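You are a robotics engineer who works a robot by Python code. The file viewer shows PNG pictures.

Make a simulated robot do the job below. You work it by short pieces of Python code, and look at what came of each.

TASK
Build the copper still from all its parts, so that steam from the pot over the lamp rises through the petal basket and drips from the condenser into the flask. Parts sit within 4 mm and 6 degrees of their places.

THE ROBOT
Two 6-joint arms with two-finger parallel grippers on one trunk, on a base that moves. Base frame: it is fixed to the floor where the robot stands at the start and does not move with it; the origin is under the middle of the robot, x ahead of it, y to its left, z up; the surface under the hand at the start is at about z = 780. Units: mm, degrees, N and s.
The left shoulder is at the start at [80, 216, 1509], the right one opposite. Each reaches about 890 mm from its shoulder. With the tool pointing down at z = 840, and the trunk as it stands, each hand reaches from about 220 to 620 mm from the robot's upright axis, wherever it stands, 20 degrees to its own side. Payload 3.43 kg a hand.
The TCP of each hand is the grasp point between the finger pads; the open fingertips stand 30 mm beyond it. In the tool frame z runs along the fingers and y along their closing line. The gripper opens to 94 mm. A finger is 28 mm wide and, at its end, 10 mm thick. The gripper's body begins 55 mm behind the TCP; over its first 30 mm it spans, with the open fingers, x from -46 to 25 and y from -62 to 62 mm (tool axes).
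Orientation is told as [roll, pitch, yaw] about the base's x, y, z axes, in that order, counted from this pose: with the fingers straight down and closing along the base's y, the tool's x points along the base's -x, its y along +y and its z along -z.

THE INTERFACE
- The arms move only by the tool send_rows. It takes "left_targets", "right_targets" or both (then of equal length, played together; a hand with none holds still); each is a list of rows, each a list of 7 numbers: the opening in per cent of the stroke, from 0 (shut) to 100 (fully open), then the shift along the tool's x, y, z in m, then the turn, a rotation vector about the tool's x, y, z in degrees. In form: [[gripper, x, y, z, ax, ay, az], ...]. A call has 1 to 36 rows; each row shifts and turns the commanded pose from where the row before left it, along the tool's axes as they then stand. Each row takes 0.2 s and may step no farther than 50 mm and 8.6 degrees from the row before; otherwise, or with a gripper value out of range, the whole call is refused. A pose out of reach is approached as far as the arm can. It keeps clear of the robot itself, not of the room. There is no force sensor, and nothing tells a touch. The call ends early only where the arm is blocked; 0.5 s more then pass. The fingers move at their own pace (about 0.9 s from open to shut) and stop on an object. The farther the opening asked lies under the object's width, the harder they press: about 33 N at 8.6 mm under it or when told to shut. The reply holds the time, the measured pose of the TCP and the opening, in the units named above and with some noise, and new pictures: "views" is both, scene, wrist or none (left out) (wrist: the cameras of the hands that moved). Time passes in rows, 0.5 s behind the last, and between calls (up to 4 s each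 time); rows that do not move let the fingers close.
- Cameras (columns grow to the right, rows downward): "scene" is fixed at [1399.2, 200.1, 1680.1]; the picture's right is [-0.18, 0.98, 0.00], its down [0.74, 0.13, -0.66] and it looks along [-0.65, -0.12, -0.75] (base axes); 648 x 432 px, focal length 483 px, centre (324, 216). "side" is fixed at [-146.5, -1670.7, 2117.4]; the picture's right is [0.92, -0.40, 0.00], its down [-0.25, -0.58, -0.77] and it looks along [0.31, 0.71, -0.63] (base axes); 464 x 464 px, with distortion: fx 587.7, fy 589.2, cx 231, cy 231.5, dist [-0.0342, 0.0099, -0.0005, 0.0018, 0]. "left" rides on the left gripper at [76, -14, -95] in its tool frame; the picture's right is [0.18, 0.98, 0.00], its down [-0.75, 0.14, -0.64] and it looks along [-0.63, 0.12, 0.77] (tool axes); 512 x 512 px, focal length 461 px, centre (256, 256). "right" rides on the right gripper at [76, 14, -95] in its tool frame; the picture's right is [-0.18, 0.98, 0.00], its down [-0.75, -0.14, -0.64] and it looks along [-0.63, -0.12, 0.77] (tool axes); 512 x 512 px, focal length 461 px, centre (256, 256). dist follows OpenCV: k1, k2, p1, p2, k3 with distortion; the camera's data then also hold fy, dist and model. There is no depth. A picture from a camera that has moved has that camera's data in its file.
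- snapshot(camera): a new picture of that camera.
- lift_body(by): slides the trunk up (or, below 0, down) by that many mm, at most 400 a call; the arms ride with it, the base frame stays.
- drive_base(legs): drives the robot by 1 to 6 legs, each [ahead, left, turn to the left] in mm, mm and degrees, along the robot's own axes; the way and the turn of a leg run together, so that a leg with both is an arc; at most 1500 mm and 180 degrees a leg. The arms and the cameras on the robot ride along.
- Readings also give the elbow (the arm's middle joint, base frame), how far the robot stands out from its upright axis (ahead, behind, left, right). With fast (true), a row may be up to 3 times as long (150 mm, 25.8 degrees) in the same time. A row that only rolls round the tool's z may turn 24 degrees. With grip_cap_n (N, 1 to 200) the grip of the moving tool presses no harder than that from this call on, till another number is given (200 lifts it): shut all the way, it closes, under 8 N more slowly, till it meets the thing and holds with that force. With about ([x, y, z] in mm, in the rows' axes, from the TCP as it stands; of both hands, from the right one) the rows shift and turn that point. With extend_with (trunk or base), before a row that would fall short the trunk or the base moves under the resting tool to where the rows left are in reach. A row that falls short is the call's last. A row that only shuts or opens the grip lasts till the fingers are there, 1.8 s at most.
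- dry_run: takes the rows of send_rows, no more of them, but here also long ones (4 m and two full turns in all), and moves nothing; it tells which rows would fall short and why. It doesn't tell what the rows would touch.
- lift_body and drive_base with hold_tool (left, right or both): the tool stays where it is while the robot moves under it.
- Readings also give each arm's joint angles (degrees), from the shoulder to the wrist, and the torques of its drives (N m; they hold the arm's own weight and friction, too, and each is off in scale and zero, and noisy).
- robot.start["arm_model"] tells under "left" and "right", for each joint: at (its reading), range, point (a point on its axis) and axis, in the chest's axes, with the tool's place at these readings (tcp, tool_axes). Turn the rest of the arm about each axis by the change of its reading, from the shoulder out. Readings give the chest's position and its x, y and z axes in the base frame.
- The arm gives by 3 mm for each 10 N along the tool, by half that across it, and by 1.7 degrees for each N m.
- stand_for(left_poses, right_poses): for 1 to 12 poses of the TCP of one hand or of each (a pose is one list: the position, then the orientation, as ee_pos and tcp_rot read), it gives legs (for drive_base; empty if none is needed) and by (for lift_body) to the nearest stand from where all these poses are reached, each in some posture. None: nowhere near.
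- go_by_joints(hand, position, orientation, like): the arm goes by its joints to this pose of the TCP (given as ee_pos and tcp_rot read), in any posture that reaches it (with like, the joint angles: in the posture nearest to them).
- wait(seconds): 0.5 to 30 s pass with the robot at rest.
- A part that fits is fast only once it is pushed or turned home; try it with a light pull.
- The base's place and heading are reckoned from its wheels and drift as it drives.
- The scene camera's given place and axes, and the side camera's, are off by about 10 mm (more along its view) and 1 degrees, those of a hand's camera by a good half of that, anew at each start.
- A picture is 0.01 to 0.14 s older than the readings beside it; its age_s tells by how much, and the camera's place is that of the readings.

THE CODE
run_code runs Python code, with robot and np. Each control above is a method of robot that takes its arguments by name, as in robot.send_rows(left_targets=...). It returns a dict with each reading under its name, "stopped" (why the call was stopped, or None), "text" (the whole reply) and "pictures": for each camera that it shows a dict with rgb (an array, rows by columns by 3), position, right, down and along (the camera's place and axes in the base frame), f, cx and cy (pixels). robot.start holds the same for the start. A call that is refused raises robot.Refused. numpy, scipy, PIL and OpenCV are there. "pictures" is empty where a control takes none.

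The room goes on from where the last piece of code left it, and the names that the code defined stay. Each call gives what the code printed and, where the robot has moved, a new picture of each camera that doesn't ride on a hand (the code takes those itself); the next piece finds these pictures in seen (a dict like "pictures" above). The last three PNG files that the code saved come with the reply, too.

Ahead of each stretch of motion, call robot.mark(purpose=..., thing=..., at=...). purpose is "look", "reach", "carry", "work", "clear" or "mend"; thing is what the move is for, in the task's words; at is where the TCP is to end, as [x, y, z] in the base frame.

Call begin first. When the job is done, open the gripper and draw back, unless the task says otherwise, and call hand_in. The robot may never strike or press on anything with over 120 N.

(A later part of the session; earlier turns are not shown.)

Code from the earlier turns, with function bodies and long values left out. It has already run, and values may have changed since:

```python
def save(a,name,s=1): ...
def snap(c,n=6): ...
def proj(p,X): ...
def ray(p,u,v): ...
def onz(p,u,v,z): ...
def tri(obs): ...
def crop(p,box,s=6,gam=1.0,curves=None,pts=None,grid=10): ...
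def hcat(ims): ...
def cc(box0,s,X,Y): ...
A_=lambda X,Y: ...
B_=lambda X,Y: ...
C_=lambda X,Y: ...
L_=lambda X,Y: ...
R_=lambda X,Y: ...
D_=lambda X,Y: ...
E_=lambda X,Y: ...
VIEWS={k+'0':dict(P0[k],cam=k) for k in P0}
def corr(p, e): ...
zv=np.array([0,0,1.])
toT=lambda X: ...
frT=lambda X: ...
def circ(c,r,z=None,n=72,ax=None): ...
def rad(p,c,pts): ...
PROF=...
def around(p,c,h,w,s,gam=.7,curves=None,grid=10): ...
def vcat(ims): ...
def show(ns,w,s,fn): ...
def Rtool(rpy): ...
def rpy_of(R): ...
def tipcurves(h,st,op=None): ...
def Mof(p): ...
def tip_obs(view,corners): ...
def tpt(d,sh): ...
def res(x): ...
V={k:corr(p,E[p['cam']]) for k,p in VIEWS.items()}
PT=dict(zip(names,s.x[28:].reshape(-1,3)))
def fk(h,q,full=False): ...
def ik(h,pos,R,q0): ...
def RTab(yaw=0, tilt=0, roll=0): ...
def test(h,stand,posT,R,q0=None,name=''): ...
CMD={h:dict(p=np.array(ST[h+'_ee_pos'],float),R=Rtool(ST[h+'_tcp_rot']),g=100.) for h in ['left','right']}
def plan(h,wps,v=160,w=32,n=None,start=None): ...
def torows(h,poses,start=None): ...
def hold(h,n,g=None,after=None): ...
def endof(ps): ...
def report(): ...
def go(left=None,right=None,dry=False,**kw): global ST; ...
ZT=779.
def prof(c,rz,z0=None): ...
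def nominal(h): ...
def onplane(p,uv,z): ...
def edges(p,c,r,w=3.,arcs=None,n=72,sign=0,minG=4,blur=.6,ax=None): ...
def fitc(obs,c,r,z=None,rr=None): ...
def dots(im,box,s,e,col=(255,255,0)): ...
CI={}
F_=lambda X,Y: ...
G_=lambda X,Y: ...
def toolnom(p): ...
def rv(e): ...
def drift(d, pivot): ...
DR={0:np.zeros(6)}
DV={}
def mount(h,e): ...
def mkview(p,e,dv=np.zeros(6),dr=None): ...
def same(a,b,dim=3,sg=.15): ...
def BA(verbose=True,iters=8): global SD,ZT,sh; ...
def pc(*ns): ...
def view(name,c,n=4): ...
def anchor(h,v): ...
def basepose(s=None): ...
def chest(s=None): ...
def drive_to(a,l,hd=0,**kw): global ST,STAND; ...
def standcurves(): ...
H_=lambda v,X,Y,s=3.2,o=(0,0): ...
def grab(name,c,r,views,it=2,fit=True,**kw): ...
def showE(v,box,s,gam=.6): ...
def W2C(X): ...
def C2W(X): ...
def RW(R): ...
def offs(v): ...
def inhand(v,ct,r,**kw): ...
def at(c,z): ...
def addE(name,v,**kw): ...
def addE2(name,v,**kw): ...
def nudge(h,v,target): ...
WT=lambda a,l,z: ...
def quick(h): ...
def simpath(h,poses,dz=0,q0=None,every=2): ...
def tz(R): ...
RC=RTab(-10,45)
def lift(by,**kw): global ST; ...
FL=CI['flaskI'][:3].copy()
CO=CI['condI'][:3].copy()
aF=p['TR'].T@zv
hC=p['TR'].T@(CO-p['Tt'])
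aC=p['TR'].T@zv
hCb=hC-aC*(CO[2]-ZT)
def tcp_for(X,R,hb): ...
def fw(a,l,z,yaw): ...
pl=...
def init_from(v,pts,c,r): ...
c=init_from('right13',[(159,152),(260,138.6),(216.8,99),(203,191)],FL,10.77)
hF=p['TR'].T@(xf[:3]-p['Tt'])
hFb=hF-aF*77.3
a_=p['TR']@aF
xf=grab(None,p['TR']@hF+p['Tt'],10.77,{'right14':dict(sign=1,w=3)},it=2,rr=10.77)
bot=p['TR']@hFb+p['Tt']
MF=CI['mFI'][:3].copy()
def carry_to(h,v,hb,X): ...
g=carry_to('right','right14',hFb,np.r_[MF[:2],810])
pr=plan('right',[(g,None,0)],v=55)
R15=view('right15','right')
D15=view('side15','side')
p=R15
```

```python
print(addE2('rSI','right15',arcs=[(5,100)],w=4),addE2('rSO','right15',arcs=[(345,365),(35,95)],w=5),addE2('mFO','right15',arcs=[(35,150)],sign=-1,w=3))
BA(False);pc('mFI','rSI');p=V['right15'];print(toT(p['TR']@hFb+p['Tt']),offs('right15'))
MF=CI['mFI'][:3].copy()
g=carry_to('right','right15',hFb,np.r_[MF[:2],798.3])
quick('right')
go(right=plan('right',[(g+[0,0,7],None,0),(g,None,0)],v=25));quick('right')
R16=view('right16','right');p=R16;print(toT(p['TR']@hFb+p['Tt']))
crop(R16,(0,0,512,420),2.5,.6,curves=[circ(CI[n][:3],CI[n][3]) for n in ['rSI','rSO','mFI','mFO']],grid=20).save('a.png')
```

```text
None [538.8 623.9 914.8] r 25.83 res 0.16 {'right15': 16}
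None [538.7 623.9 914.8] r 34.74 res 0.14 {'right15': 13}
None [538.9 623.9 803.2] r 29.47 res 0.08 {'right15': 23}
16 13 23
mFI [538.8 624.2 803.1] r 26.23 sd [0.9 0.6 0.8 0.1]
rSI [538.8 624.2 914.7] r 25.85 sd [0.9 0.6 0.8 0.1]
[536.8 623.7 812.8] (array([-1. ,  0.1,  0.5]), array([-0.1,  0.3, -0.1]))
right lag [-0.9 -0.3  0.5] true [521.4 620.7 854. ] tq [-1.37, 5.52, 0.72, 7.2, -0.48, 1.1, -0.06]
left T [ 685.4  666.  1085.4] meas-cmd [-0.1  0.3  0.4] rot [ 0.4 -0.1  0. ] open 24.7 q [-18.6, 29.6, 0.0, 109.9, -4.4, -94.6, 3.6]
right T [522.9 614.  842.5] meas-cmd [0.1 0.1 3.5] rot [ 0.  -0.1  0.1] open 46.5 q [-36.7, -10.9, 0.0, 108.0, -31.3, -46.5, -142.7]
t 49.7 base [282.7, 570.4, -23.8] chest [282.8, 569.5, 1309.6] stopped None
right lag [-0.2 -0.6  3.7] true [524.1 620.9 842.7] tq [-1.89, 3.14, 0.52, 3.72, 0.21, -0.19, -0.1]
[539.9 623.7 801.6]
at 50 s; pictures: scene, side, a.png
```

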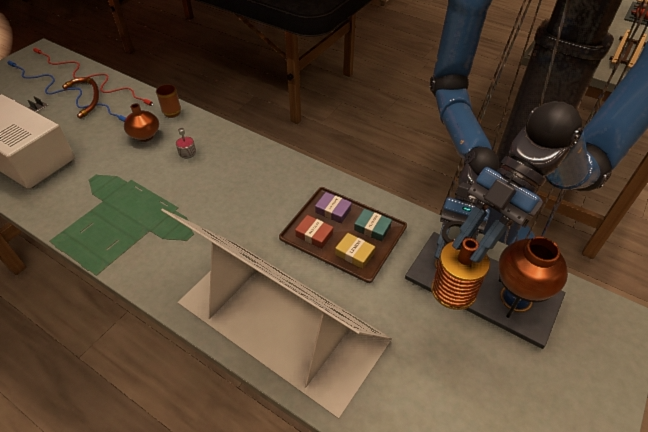

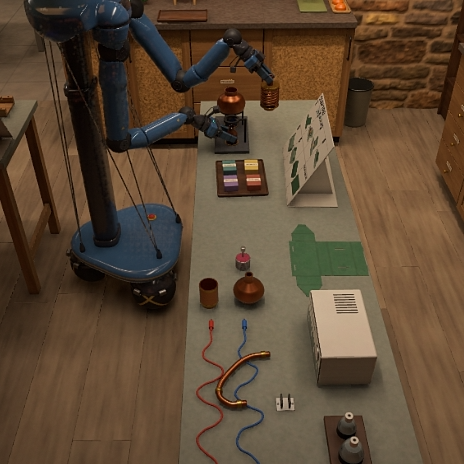

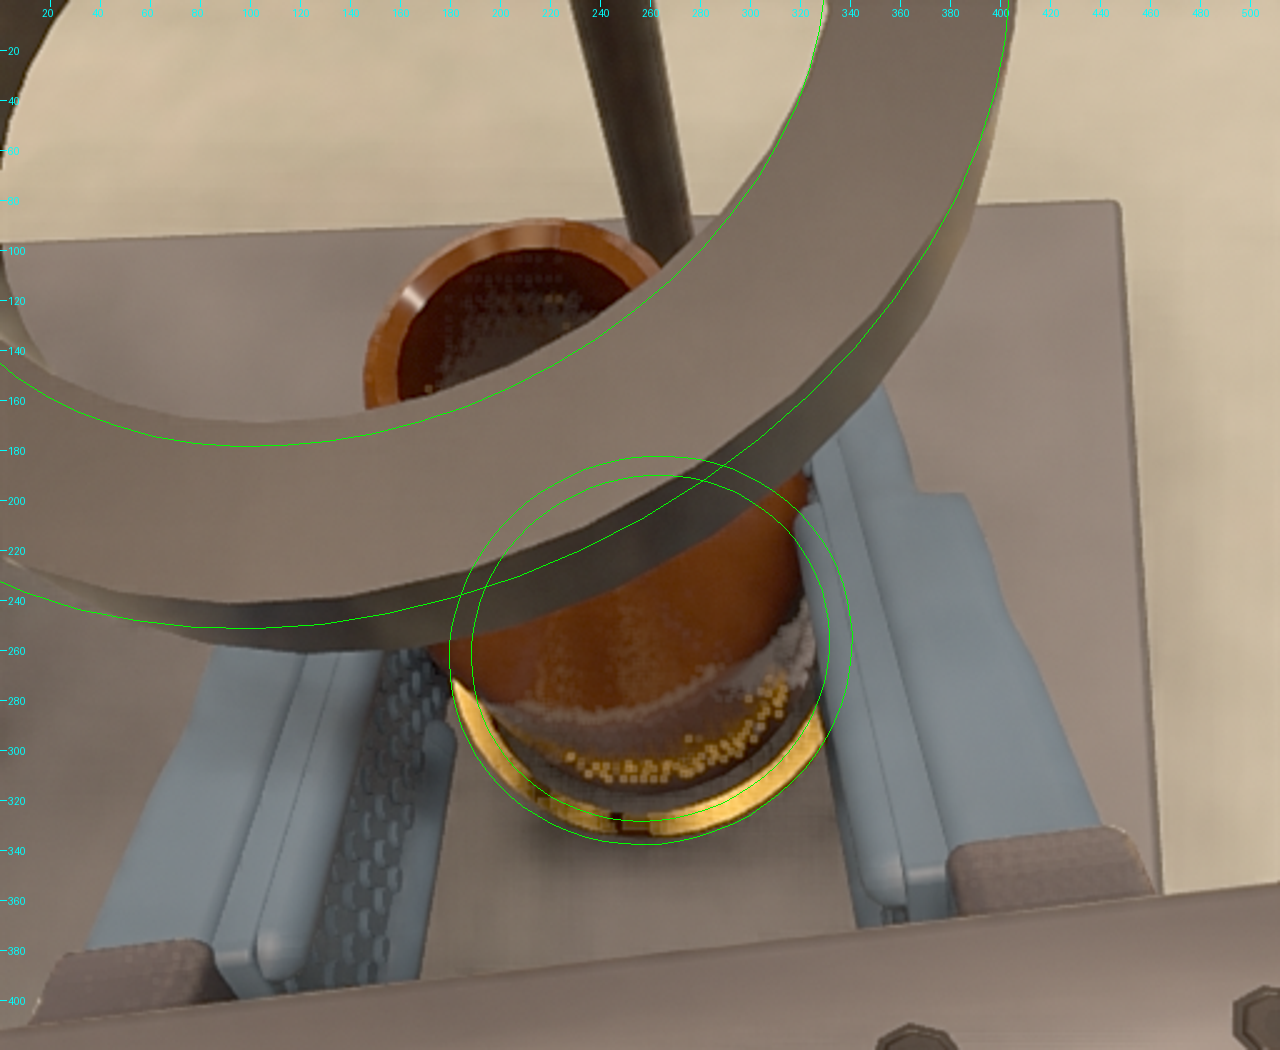

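```python
addE2('rSI','right16',arcs=[(15,100)],w=12);addE2('mFO','right16',arcs=[(35,150)],sign=-1,w=5);BA(False);p=V['right16'];print('flask',toT(p['TR']@hFb+p['Tt']));pc('mFI')
p=V['left14'];a_=p['TR']@aC;print('cond axis',toT(a_)*57.3,'bottom',toT(p['TR']@hCb+p['Tt']),offs('left14'))
dd=np.abs(V['left14']['rgb']-V['left13']['rgb']).mean(2)
hcat([crop(V['left13'],(100,0,460,280),2.4,.6,grid=40),crop(V['left14'],(100,0,460,280),2.4,.6,grid=40)]).save('a.png')
g=CMD['right']['p'].copy()
pr=plan('right',[(g+[0,0,2],None,0)],n=1);pr+=hold('right',2,70,pr)
pr+=plan('right',[(g+frT([-30,-5,4]),None,70),(g+frT([-70,-14,14]),None,72),(WT(440,545,885),RW(RTab(7,48,-130)),76),(WT(450,480,900),RW(RTab(4,37,-65)),80),(WT(470,420,900),RW(RTab(0,25,0)),84)],v=130,w=40,start=endof(pr))
RS=CI['rSI'][:3].copy();RC2=RTab(-20,45)
pl=hold('left',13)+plan('left',[(tcp_for(frT([600,640,936]),RTab(-17,45),hCb),RW(RTab(-17,45)),0),(tcp_for(RS+[0,0,9],RC2,hCb),RW(RC2),0)],v=90)
print(len(pr),len(pl));simpath('right',pr,every=3);simpath('left',pl[12:],every=4);go(pl,pr,dry=True)
```

```text
None [540.1 624.  914.7] r 25.85 res 0.24 {'right16': 14}
None [540.  624.  803.1] r 29.47 res 0.14 {'right16': 21}
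flask [539.  624.1 801.1]
mFI [538.9 624.2 803.2] r 26.23 sd [0.9 0.6 0.8 0.1]
cond axis [-0.1 -0.3 57.3] bottom [699.4 673.4 934.8] (array([-0.7,  0.5, -0.2]), array([ 0.4, -0.1, -0.1]))
32 25
0 [522.8 613.9 841. ] [ -36.5  -10.6    0.   107.8  -31.   -46.4 -142.9] err 0.0 dq 0 elb [ 91.1 399.9 946.8] wr [351.3 585.7 949.7]
3 [517.6 613.2 841.1] [ -37.   -11.3    0.   108.5  -31.5  -46.6 -142.3] err 0.0 dq 1 elb [ 87.5 397.  947.2] wr [346.2 584.9 949.8]
6 [452.8 599.9 853. ] [ -44.   -20.7    0.   118.1  -37.3  -50.8 -134.9] err 0.0 dq 4 elb [ 47.3 353.8 957.7] wr [281.3 571.7 961.7]
9 [441.8 573.8 869.8] [ -41.3  -22.8    0.   124.8  -31.8  -57.7 -118.3] err 0.0 dq 5 elb [ 34.7 348.9 961.3] wr [277.7 554.5 991.2]
12 [437.8 543.8 883.3] [ -34.1  -24.1    0.   130.5  -22.6  -62.6 -105.6] err 0.0 dq 4 elb [ 20.1 355.2 963.9] wr [ 284.1  527.2 1017.9]
15 [438.8 519.  891.2] [-28.4 -23.6   0.  133.4 -17.8 -68.  -89. ] err 0.0 dq 6 elb [ 16.9 366.4 962.9] wr [ 293.5  509.4 1035.6]
18 [442.3 496.1 897.4] [-22.  -22.    0.  135.3 -12.7 -74.  -72.6] err 0.0 dq 5 elb [ 21.2 381.3 959.8] wr [ 307.3  490.8 1051.6]
21 [446.8 474.2 900.1] [-14.5 -19.8   0.  136.   -6.3 -79.6 -56.7] err 0.0 dq 5 elb [ 30.2 397.1 956.3] wr [ 323.2  467.2 1063.5]
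24 [452.1 452.7 900.1] [-10.3 -17.    0.  135.5  -5.5 -85.5 -36.9] err 0.0 dq 7 elb [ 46.2 406.2 952.4] wr [ 339.2  453.9 1071.2]
27 [458.9 431.9 900.1] [ -5.4 -13.3   0.  134.1  -3.3 -91.9 -17.8] err 0.0 dq 6 elb [ 68.3 413.9 948.6] wr [ 359.3  436.1 1079.3]
30 [465.8 414.4 900.1] [ -0.7  -9.9   0.  132.3  -0.3 -97.1  -1.4] err 0.0 dq 4 elb [ 90.3 417.7 946.4] wr [ 378.2  415.9 1085.5]
31 [466.3 413.1 900.1] [ -0.3  -9.6   0.  132.1   0.  -97.5  -0.1] err 0.0 dq 1 elb [ 92.  417.8 946.3] wr [ 379.6  414.2 1085.9]
0 [ 685.5  665.8 1085. ] [-18.4  29.7   0.  109.7  -4.1 -94.5   3.8] err 0.0 dq 0 elb [ 323.   778.2 1013.3] wr [ 544.7  699.9 1230. ]
4 [ 638.4  650.9 1085.9] [-21.9  25.3   0.  118.1  -5.3 -98.6   4.5] err 0.0 dq 3 elb [297.  775.2 998. ] wr [ 498.8  689.7 1230.8]
8 [ 571.3  632.4 1085.1] [ -27.8   19.3    0.   128.8   -7.6 -103.4    5.7] err 0.0 dq 3 elb [259.1 774.2 980. ] wr [ 433.8  678.1 1230. ]
12 [ 524.5  621.6 1073.9] [ -32.5   13.7    0.   135.    -9.4 -104.3    6.9] err 0.0 dq 0 elb [225.1 781.3 966.5] wr [ 388.9  672.8 1218.8]
32 rows: every row is in reach
at 50 s; pictures: scene, side, a.png
```

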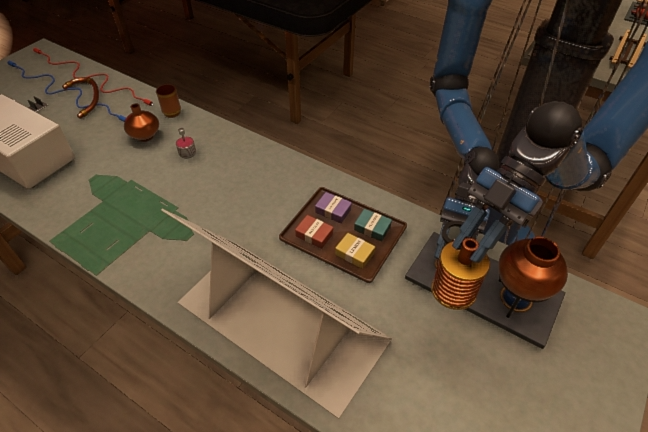

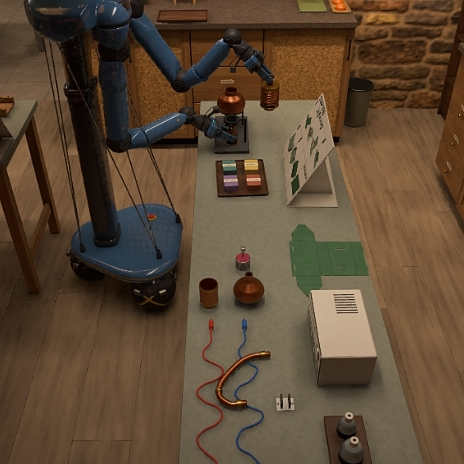

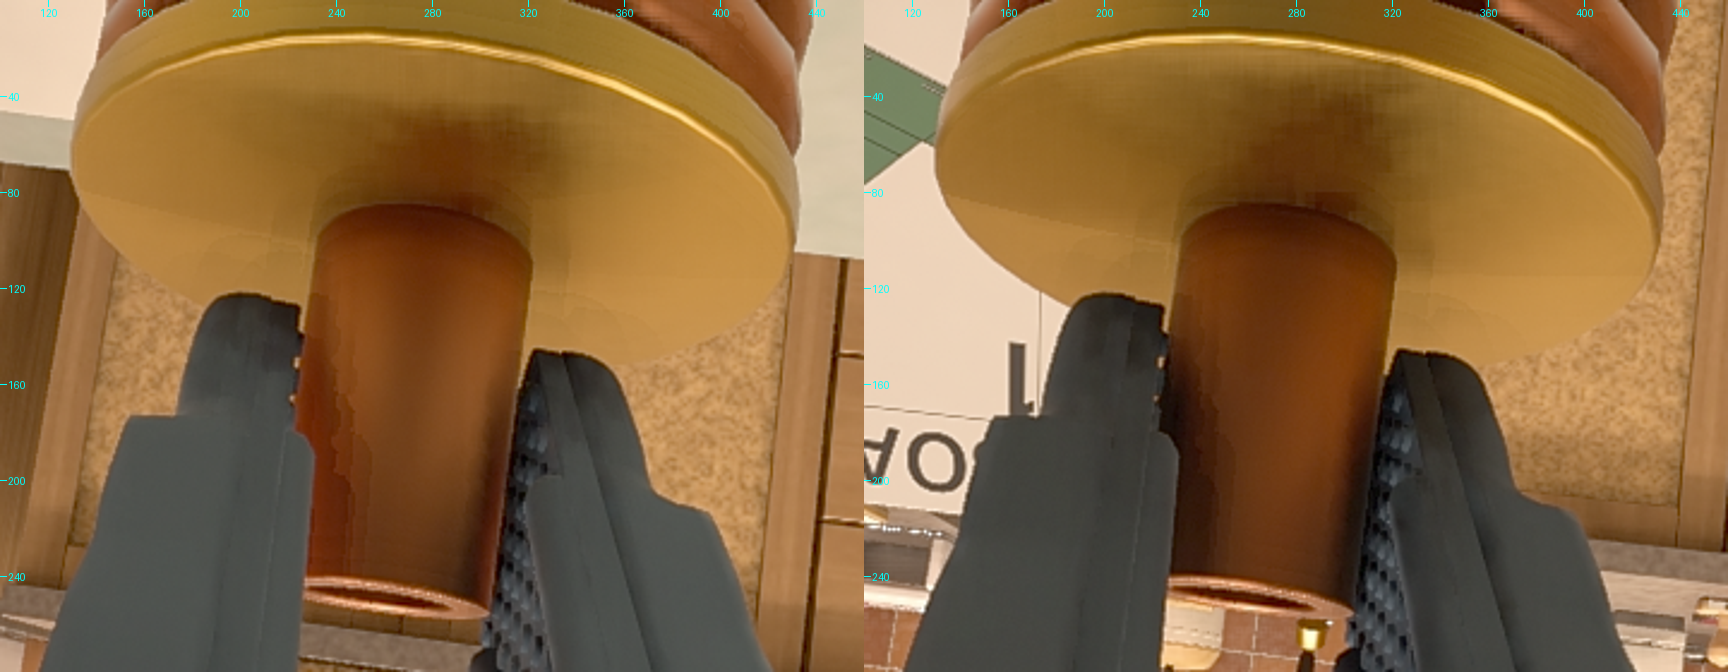

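```python
robot.mark(purpose='clear',thing='flask',at=[float(x) for x in pr[-1][0]])
go(right=pr[:13]) if False else None
robot.mark(purpose='carry',thing='condenser onto the small ring (right hand lets go of the flask and clears)',at=[float(x) for x in pl[-1][0]])
go(pl,pr)
L17=view('left17','left');S17=view('scene17','scene',10);D17=view('side17','side',10);R17=view('right17','right')
p=L17;top=p['TR']@hC+p['Tt'];bot=p['TR']@hCb+p['Tt'];print(toT(top),toT(bot),offs('left17'))
CP=[(24.5,0),(39,12),(39,110),(8.1,148.2)]
cv=[circ(bot+(top-bot)*h/148.2,r) for r,h in CP]
hcat([crop(S17,(425,150,515,290),9,.6),crop(S17,(425,150,515,290),9,.6,curves=cv+[circ(RS,34.7),circ(MF,23,801)])]).save('a.png')
hcat([crop(D17,(205,70,265,160),12,.6),crop(D17,(205,70,265,160),12,.6,curves=cv+[circ(RS,34.7),circ(MF,23,801)])]).save('b.png')
```

```text
left T [ 524.8  623.9 1073.7] meas-cmd [ 0.3  2.3 -0.2] rot [ 0.3  0.1 -0.2] open 24.7 q [-32.4, 13.7, 0.0, 135.4, -9.3, -104.8, 6.5]
right T [465.9 412.3 899.4] meas-cmd [-0.4 -0.9 -0.7] rot [-0.1  0.5 -0.1] open 79.1 q [0.0, -9.5, 0.0, 132.2, 0.0, -98.1, -0.3]
t 56.8 base [282.7, 570.4, -23.8] chest [284.4, 569.2, 1310.2] stopped None
[ 538.5  625.9 1071.9] [538.1 626.4 923.8] (array([-0.3,  1.5,  0. ]), array([ 0.3,  0.2, -0.2]))
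at 57 s; pictures: scene, side, a.png, b.png
```

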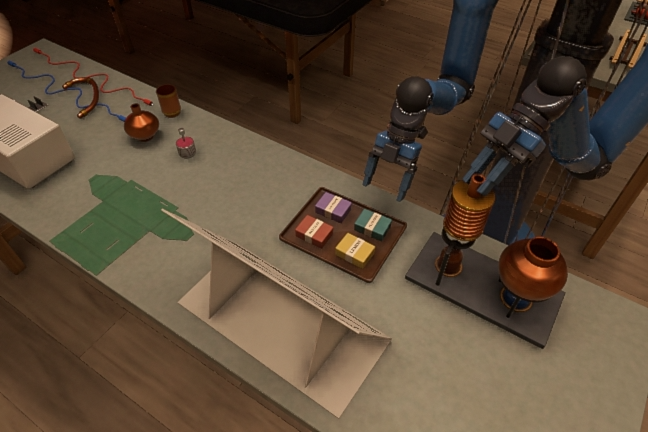

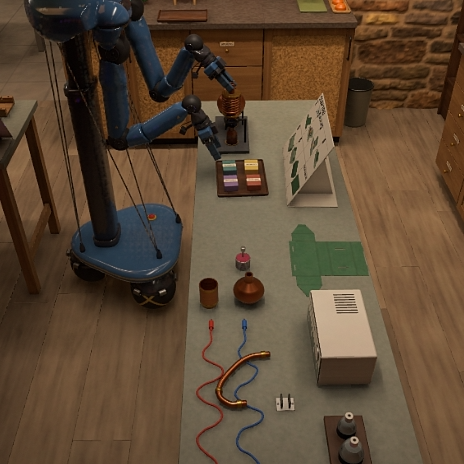

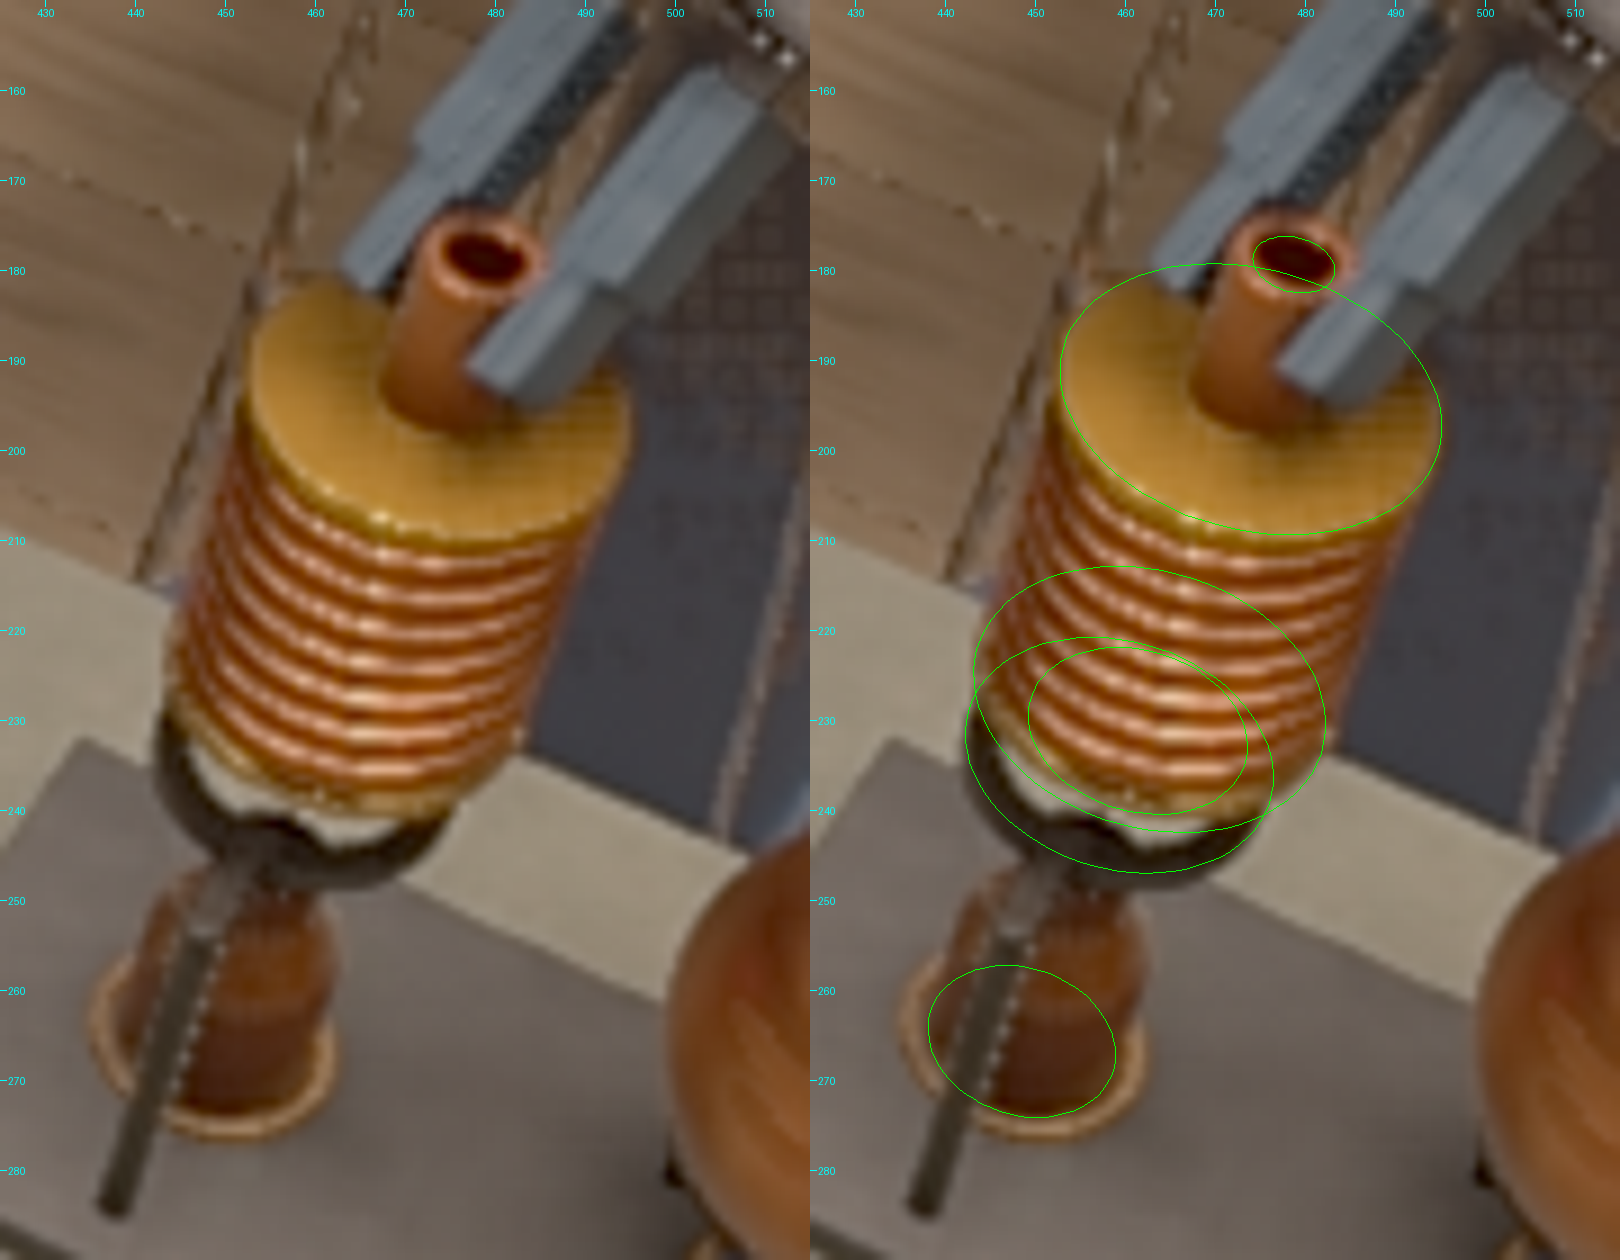

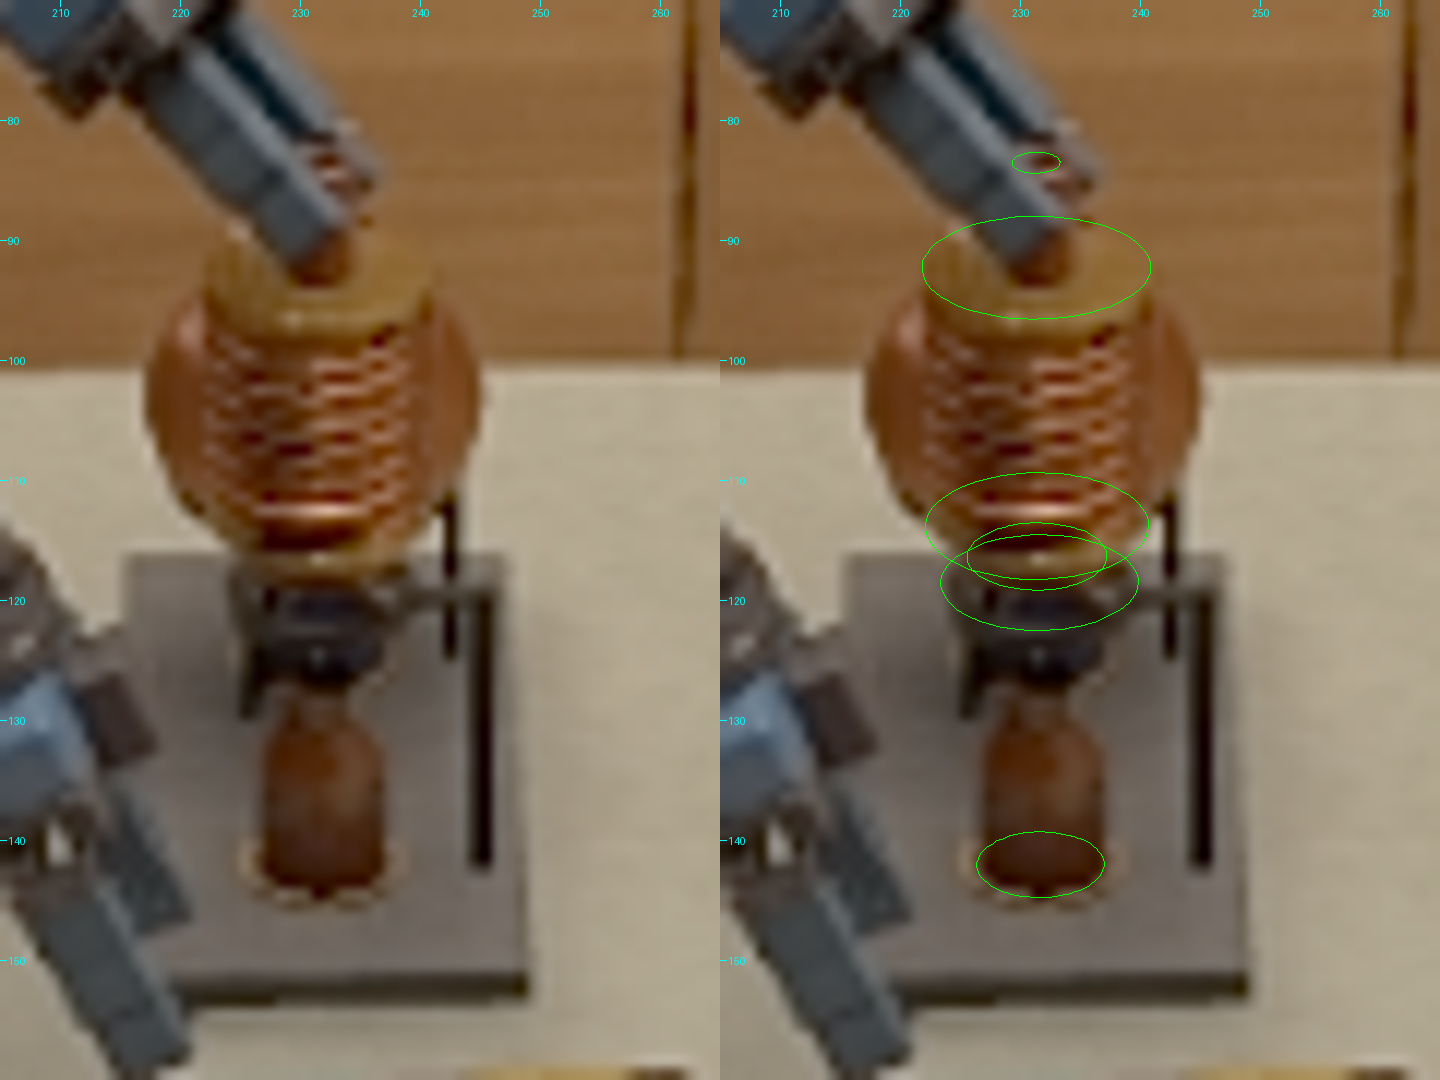

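```python
x=grab(None,top,8.1,{'scene17':dict(sign=1,w=1.5)},z=top[2])
x=grab(None,CO,8.1,{'scene0':dict(sign=1,w=1.5)},z=CO[2])
for h in (14,17):
  x=grab(None,np.r_[CO[:2],ZT+h],39,{'scene0':dict(w=2,arcs=[(40,170)],sign=1)},z=ZT+h,rr=39)
  x=grab(None,bot+[0,0,h],39,{'scene17':dict(w=1.5,arcs=[(15,50),(70,150)])},z=bot[2]+h,rr=39)
x=grab(None,np.r_[CO[:2],ZT+110],39,{'scene0':dict(w=1.5,arcs=[(20,170)],sign=-1)},z=ZT+110,rr=39)
x=grab(None,bot+[0,0,110],39,{'scene17':dict(w=1.5,arcs=[(0,60),(150,215)],sign=-1)},z=bot[2]+110,rr=39)
pc('rSI');print(toT(CO))
```

```text
None [ 537.1  625.5 1071.9] r 7.87 res 0.13 {'scene17': 72}
None [772.3 680.1 929.3] r 7.98 res 0.06 {'scene0': 72}
None [767.6 679.5 795.3] r 39.00 res 0.23 {'scene0': 25}
None [541.9 625.5 937.8] r 39.00 res 0.38 {'scene17': 19}
None [768.9 679.5 798.3] r 39.00 res 0.23 {'scene0': 24}
None [539.8 626.5 940.8] r 39.00 res 0.25 {'scene17': 18}
None [773.7 680.1 891.3] r 39.00 res 0.14 {'scene0': 29}
None [ 539.8  626.2 1033.8] r 39.00 res 0.16 {'scene17': 30}
rSI [538.9 624.2 914.8] r 25.89 sd [0.9 0.6 0.8 0.1]
[772.3 680.1 929.3]
at 57 s; pictures: none, as the robot has not moved
```

```python
quick('left')
g=CMD['left']['p']+frT([0.7,-2.0,0])
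go(left=plan('left',[(g-[0,0,5],None,0),(g-[0,0,12],None,0),(g-[0,0,20],None,0)],v=20));quick('left')
L18=view('left18','left');S18=view('scene18','scene',6);D18=view('side18','side',6)
p=L18;top=p['TR']@hC+p['Tt'];bot=p['TR']@hCb+p['Tt'];print(toT(top),toT(bot))
x=grab(None,top,8.1,{'scene18':dict(sign=1,w=2.5)},z=top[2])
hcat([crop(S18,(425,150,515,290),7,.6),crop(D18,(205,70,265,160),11,.6),crop(L18,(100,0,460,280),1.6,.6,grid=40)]).save('a.png')
```

```text
left lag [-0.3  1.5  0. ] true [ 525.5  630.5 1073.8] tq [-0.44, 13.39, -0.53, 6.93, -0.35, 1.5, 0.32]
left T [ 524.9  620.9 1054.1] meas-cmd [-0.3  1.3  0.2] rot [ 0.4  0.1 -0.1] open 24.6 q [-32.9, 11.0, 0.0, 133.7, -9.5, -100.6, 7.4]
right T [465.9 412.4 899.4] meas-cmd [-0.4 -0.8 -0.7] rot [-0.1  0.5 -0. ] open 79.1 q [-0.1, -9.5, 0.0, 132.2, 0.0, -98.1, -0.4]
t 58.6 base [282.7, 570.4, -23.8] chest [284.4, 569.2, 1310.2] stopped None
left lag [-0.3  0.4  0.3] true [ 526.3  627.4 1054.1] tq [-0.71, 13.11, -0.42, 7.3, -0.35, 1.54, 0.38]
[ 539.3  622.9 1052.2] [539.  623.6 904.1]
None [ 538.4  622.7 1052.2] r 7.76 res 0.11 {'scene18': 72}
at 59 s; pictures: scene, side, a.png
```

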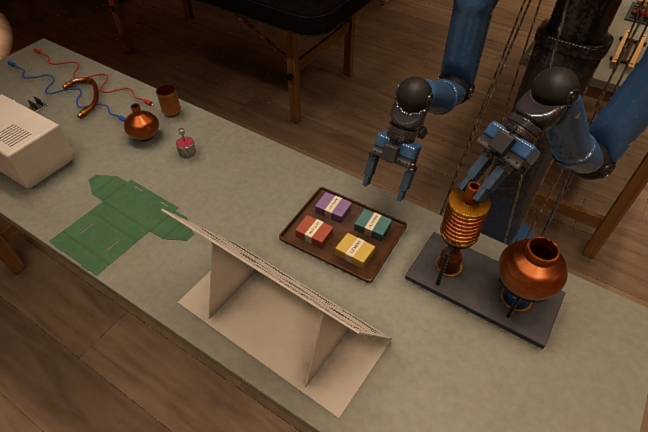

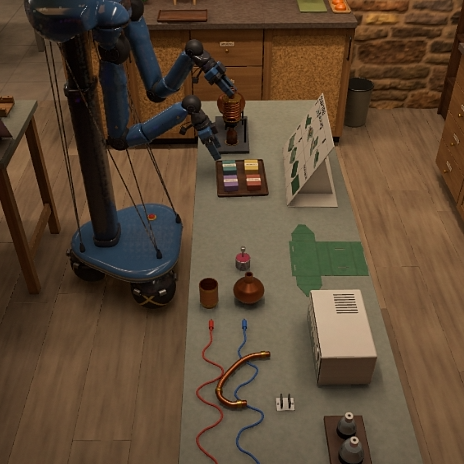

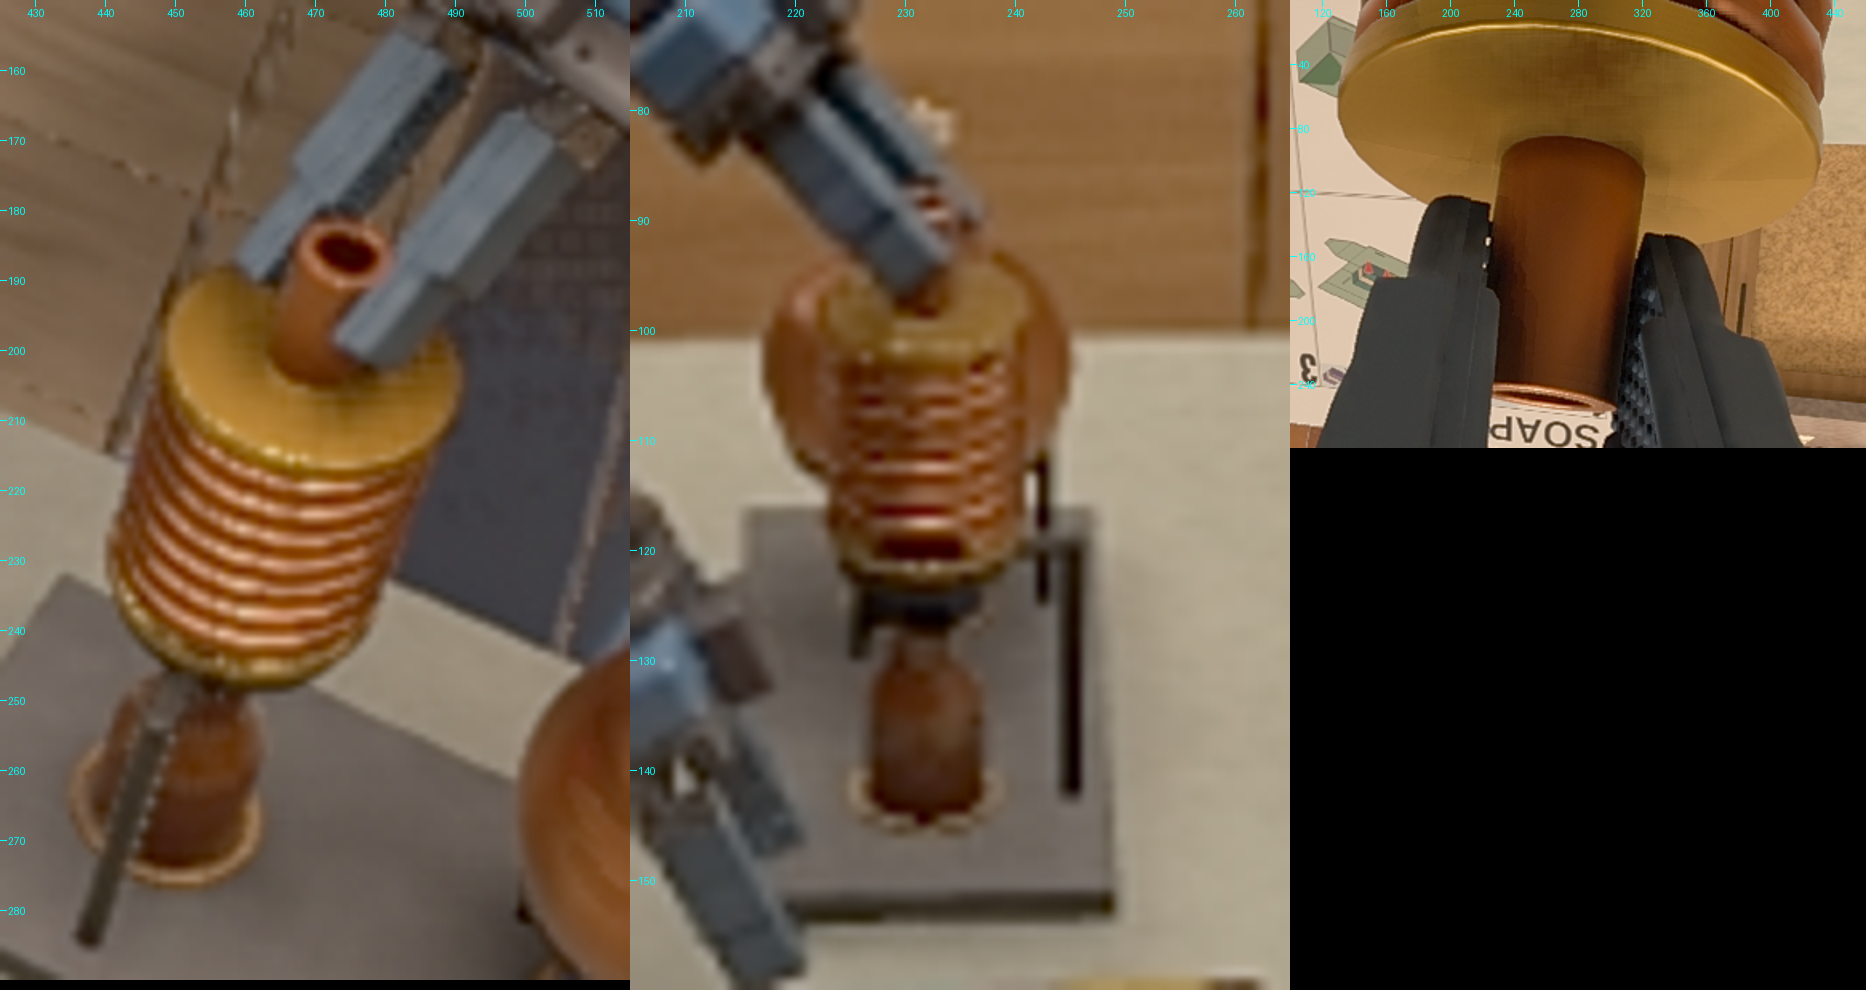

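```python
g=CMD['left']['p']+frT([0,0.6,-7.5])
go(left=plan('left',[(g,None,0)],n=3));quick('left')
L19=view('left19','left');S19=view('scene19','scene',6)
p=L19;top=p['TR']@hC+p['Tt'];bot=p['TR']@hCb+p['Tt'];print(toT(top),toT(bot))
x=grab(None,top,8.1,{'scene19':dict(sign=1,w=2.5)},z=top[2])
```

```text
left T [ 522.9  621.3 1048.4] meas-cmd [-2.3  1.1  2. ] rot [-0.  -0.3 -0.2] open 24.7 q [-32.8, 10.0, 0.0, 133.6, -9.4, -99.2, 7.7]
right T [465.6 412.7 899.8] meas-cmd [-0.8 -0.5 -0.3] rot [-0.2  0.5 -0. ] open 79.1 q [-0.1, -9.5, 0.0, 132.2, 0.0, -98.1, -0.4]
t 59.3 base [282.7, 570.4, -23.8] chest [283.9, 569.7, 1310.3] stopped None
left lag [-2.3  0.   2.7] true [ 524.3  627.6 1049.1] tq [-1.44, 10.13, -0.63, 4.85, 0.05, 0.42, 0.38]
[ 537.3  623.  1047.3] [538.1 623.  899.1]
None [ 537.5  623.5 1047.3] r 7.93 res 0.14 {'scene19': 72}
at 59 s; pictures: scene, side
```

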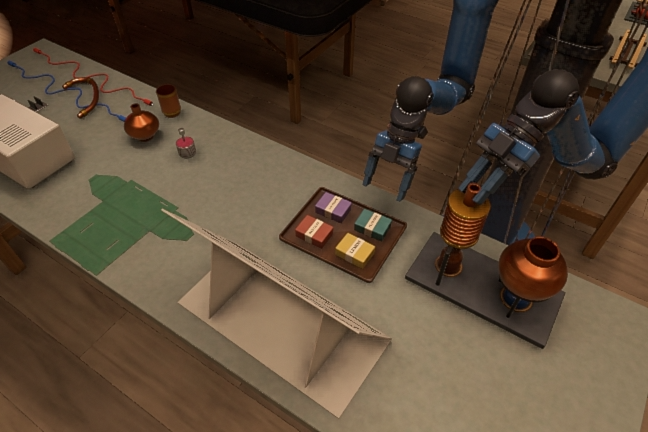

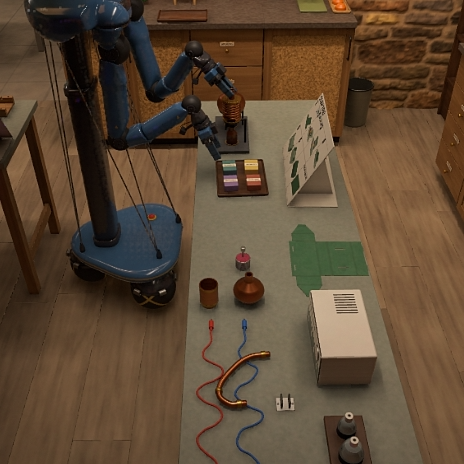

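```python
robot.mark(purpose='work',thing='press the condenser home in its ring',at=[float(x) for x in CMD['left']['p']])
g0=CMD['left']['p'].copy();g=g0+frT([2,-0.3,-2.5])
go(left=plan('left',[(g,None,0)],n=2));quick('left')
L20=view('left20','left');p=L20;top=p['TR']@hC+p['Tt'];print(toT(top))
S20=view('scene20','scene',6);x=grab(None,np.r_[top[:2],1047],8.1,{'scene20':dict(sign=1,w=2.5)},z=1047)
if top[2]>1045.3:
    robot.mark(purpose='clear',thing='condenser',at=[float(x) for x in g0-50*tz(CMD['left']['R'])+[0,0,8]])
    g1=g0+frT([0,0,1.8]);zt_=tz(CMD['left']['R'])
    pl=plan('left',[(g1,None,0)],n=1);pl+=hold('left',2,50,pl);pl+=plan('left',[(g1-48*zt_+[0,0,4],None,50)],v=110,start=endof(pl))
    go(left=pl)
    L21=view('left21','left');S21=view('scene21','scene',8);D21=view('side21','side',6)
    x=grab('condS',np.r_[RS[:2],1047],8.1,{'left21':dict(sign=1,w=6),'scene21':dict(sign=1,w=2)})
    hcat([crop(S21,(425,150,515,290),7,.6,curves=[circ(RS,8.1,1047),circ(RS,39,1009)]),crop(L21,(100,0,460,280),3,.6,grid=40,curves=[circ(x[:3],x[3])])]).save('a.png')
```

```text
left T [ 523.2  621.5 1048.4] meas-cmd [-4.   1.6  4.5] rot [-0.  -0.1 -0.1] open 24.7 q [-32.6, 10.2, 0.0, 133.4, -9.1, -99.2, 7.7]
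right T [463.8 412.  900.1] meas-cmd [-2.5 -1.1 -0. ] rot [-0.2  0.3  0.1] open 79.1 q [-0.1, -9.6, 0.0, 132.1, 0.0, -98.0, -0.4]
t 60.0 base [282.6, 570.5, -23.8] chest [282.7, 569.5, 1310.0] stopped None
left lag [-3.9  0.6  5.2] true [ 524.7  627.9 1049. ] tq [-0.89, 7.89, -0.81, 1.64, 0.14, 0.29, 0.29]
[ 537.7  623.3 1047.2]
None [ 537.3  623.5 1047. ] r 7.75 res 0.1 {'scene20': 72}
left T [ 492.6  634.8 1086.3] meas-cmd [-0.8  2.6  0.2] rot [-0.  -0.1 -0.1] open 46.7 q [-34.1, 11.8, 0.0, 141.8, -10.7, -109.1, 6.7]
right T [464.6 412.7 899.2] meas-cmd [-1.7 -0.4 -0.9] rot [-0.2  0.5  0.1] open 79.1 q [-0.1, -9.5, 0.0, 132.2, 0.0, -98.1, -0.4]
t 62.5 base [282.7, 570.4, -23.8] chest [283.3, 570.3, 1309.6] stopped None
condS [ 539.5  624.4 1048.7] r 8.19 res 0.35 {'left21': 72, 'scene21': 72}
at 62 s; pictures: scene, side, a.png
```

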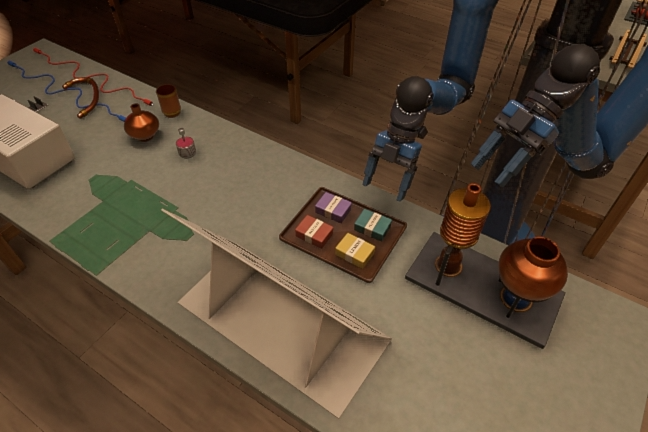

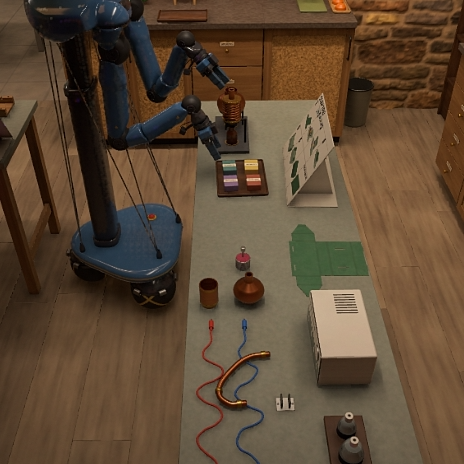

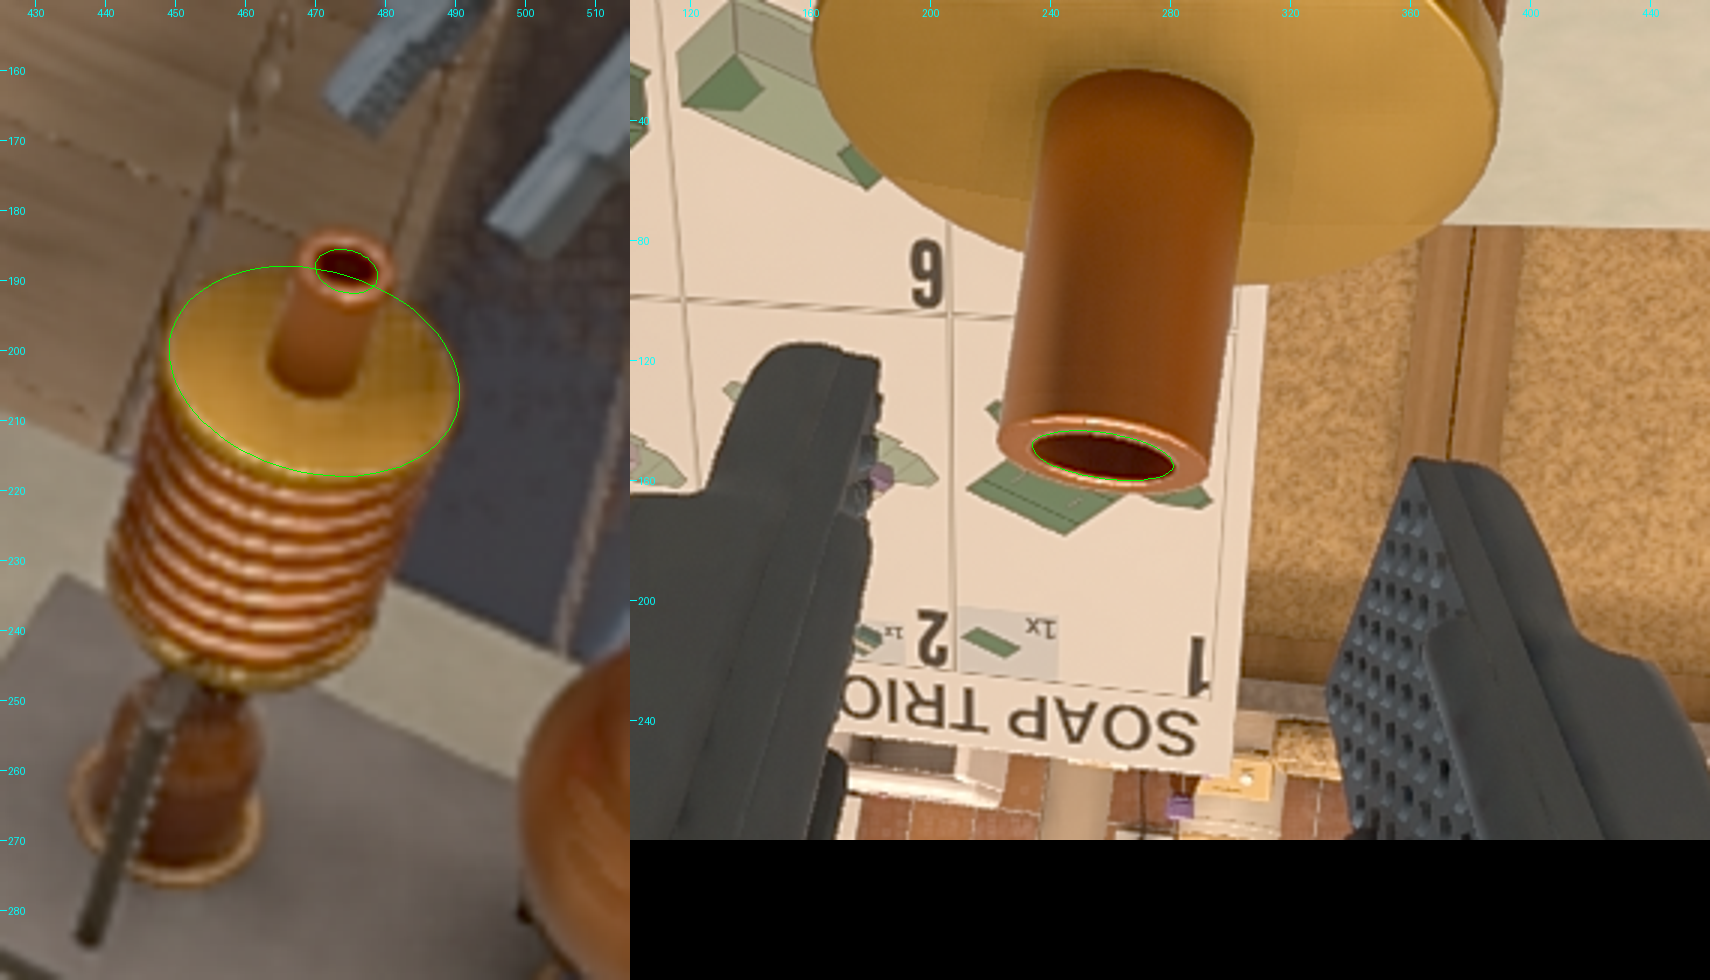

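```python
robot.mark(purpose='reach',thing='column (right hand) and petal basket (left hand)',at=[float(x) for x in np.r_[PT['col'][:2],870]])
lift(200)
drive_to(40,-130)
R22=view('right22','right');L22=view('left22','left');S22=view('scene22','scene');D22=view('side22','side')
PROF['col']=[(25,0),(29,14),(29,81),(25.6,81)];PROF['dome']=[(24,0),(47,42),(11,88),(11,106)];PROF['basket']=[(22.5,0),(22.5,38),(7,79)]
def pcurves():return prof(PT['col'],PROF['col'])+prof(PT['dome'],PROF['dome'])+prof(PT['basket'],PROF['basket'])
crop(R22,(0,0,512,420),3,.6,curves=pcurves(),pts=np.array([PT['net%d'%i] for i in range(1,7)]),grid=20).save('a.png')
crop(L22,(0,0,512,420),2,.6,curves=pcurves(),pts=np.array([PT['net%d'%i] for i in range(1,7)]),grid=20).save('b.png')
```

```text
dz 197.30000000000018
left T [ 494.6  633.9 1283.7] meas-cmd [ 1.2  1.7 -2.4] rot [-0.  -0.1 -0.1] open 46.7 q [-34.1, 12.3, 0.0, 142.0, -10.7, -109.8, 6.6]
right T [ 465.9  412.1 1100.6] meas-cmd [-0.4 -1.1  0.5] rot [-0.2  0.5  0.1] open 79.1 q [-0.1, -9.2, 0.0, 132.7, 0.0, -98.9, -0.3]
t 65.5 base [282.7, 570.5, -23.8] chest [283.3, 569.0, 1506.9] stopped None
leg [   1.6 -767.     0.4]
left T [ 489.9 -110.4 1285.9] meas-cmd [-2.   1.1  0.3] rot [-0.1 -0.2 -0.1] open 46.7 q [-34.1, 12.3, 0.0, 142.0, -10.7, -109.8, 6.6]
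right T [ 466.6 -331.8 1099.2] meas-cmd [-1.4 -1.  -0.2] rot [-0.1  0.5  0.1] open 79.1 q [-0.1, -9.2, 0.0, 132.7, 0.0, -98.9, -0.3]
t 70.2 base [-13.5, -123.2, -23.0] chest [-9.1, -122.2, 1506.2] stopped None
T [  39.  -116.2 1506.2] hd -0.19095440651482423
at 70 s; pictures: scene, side, a.png, b.png
```

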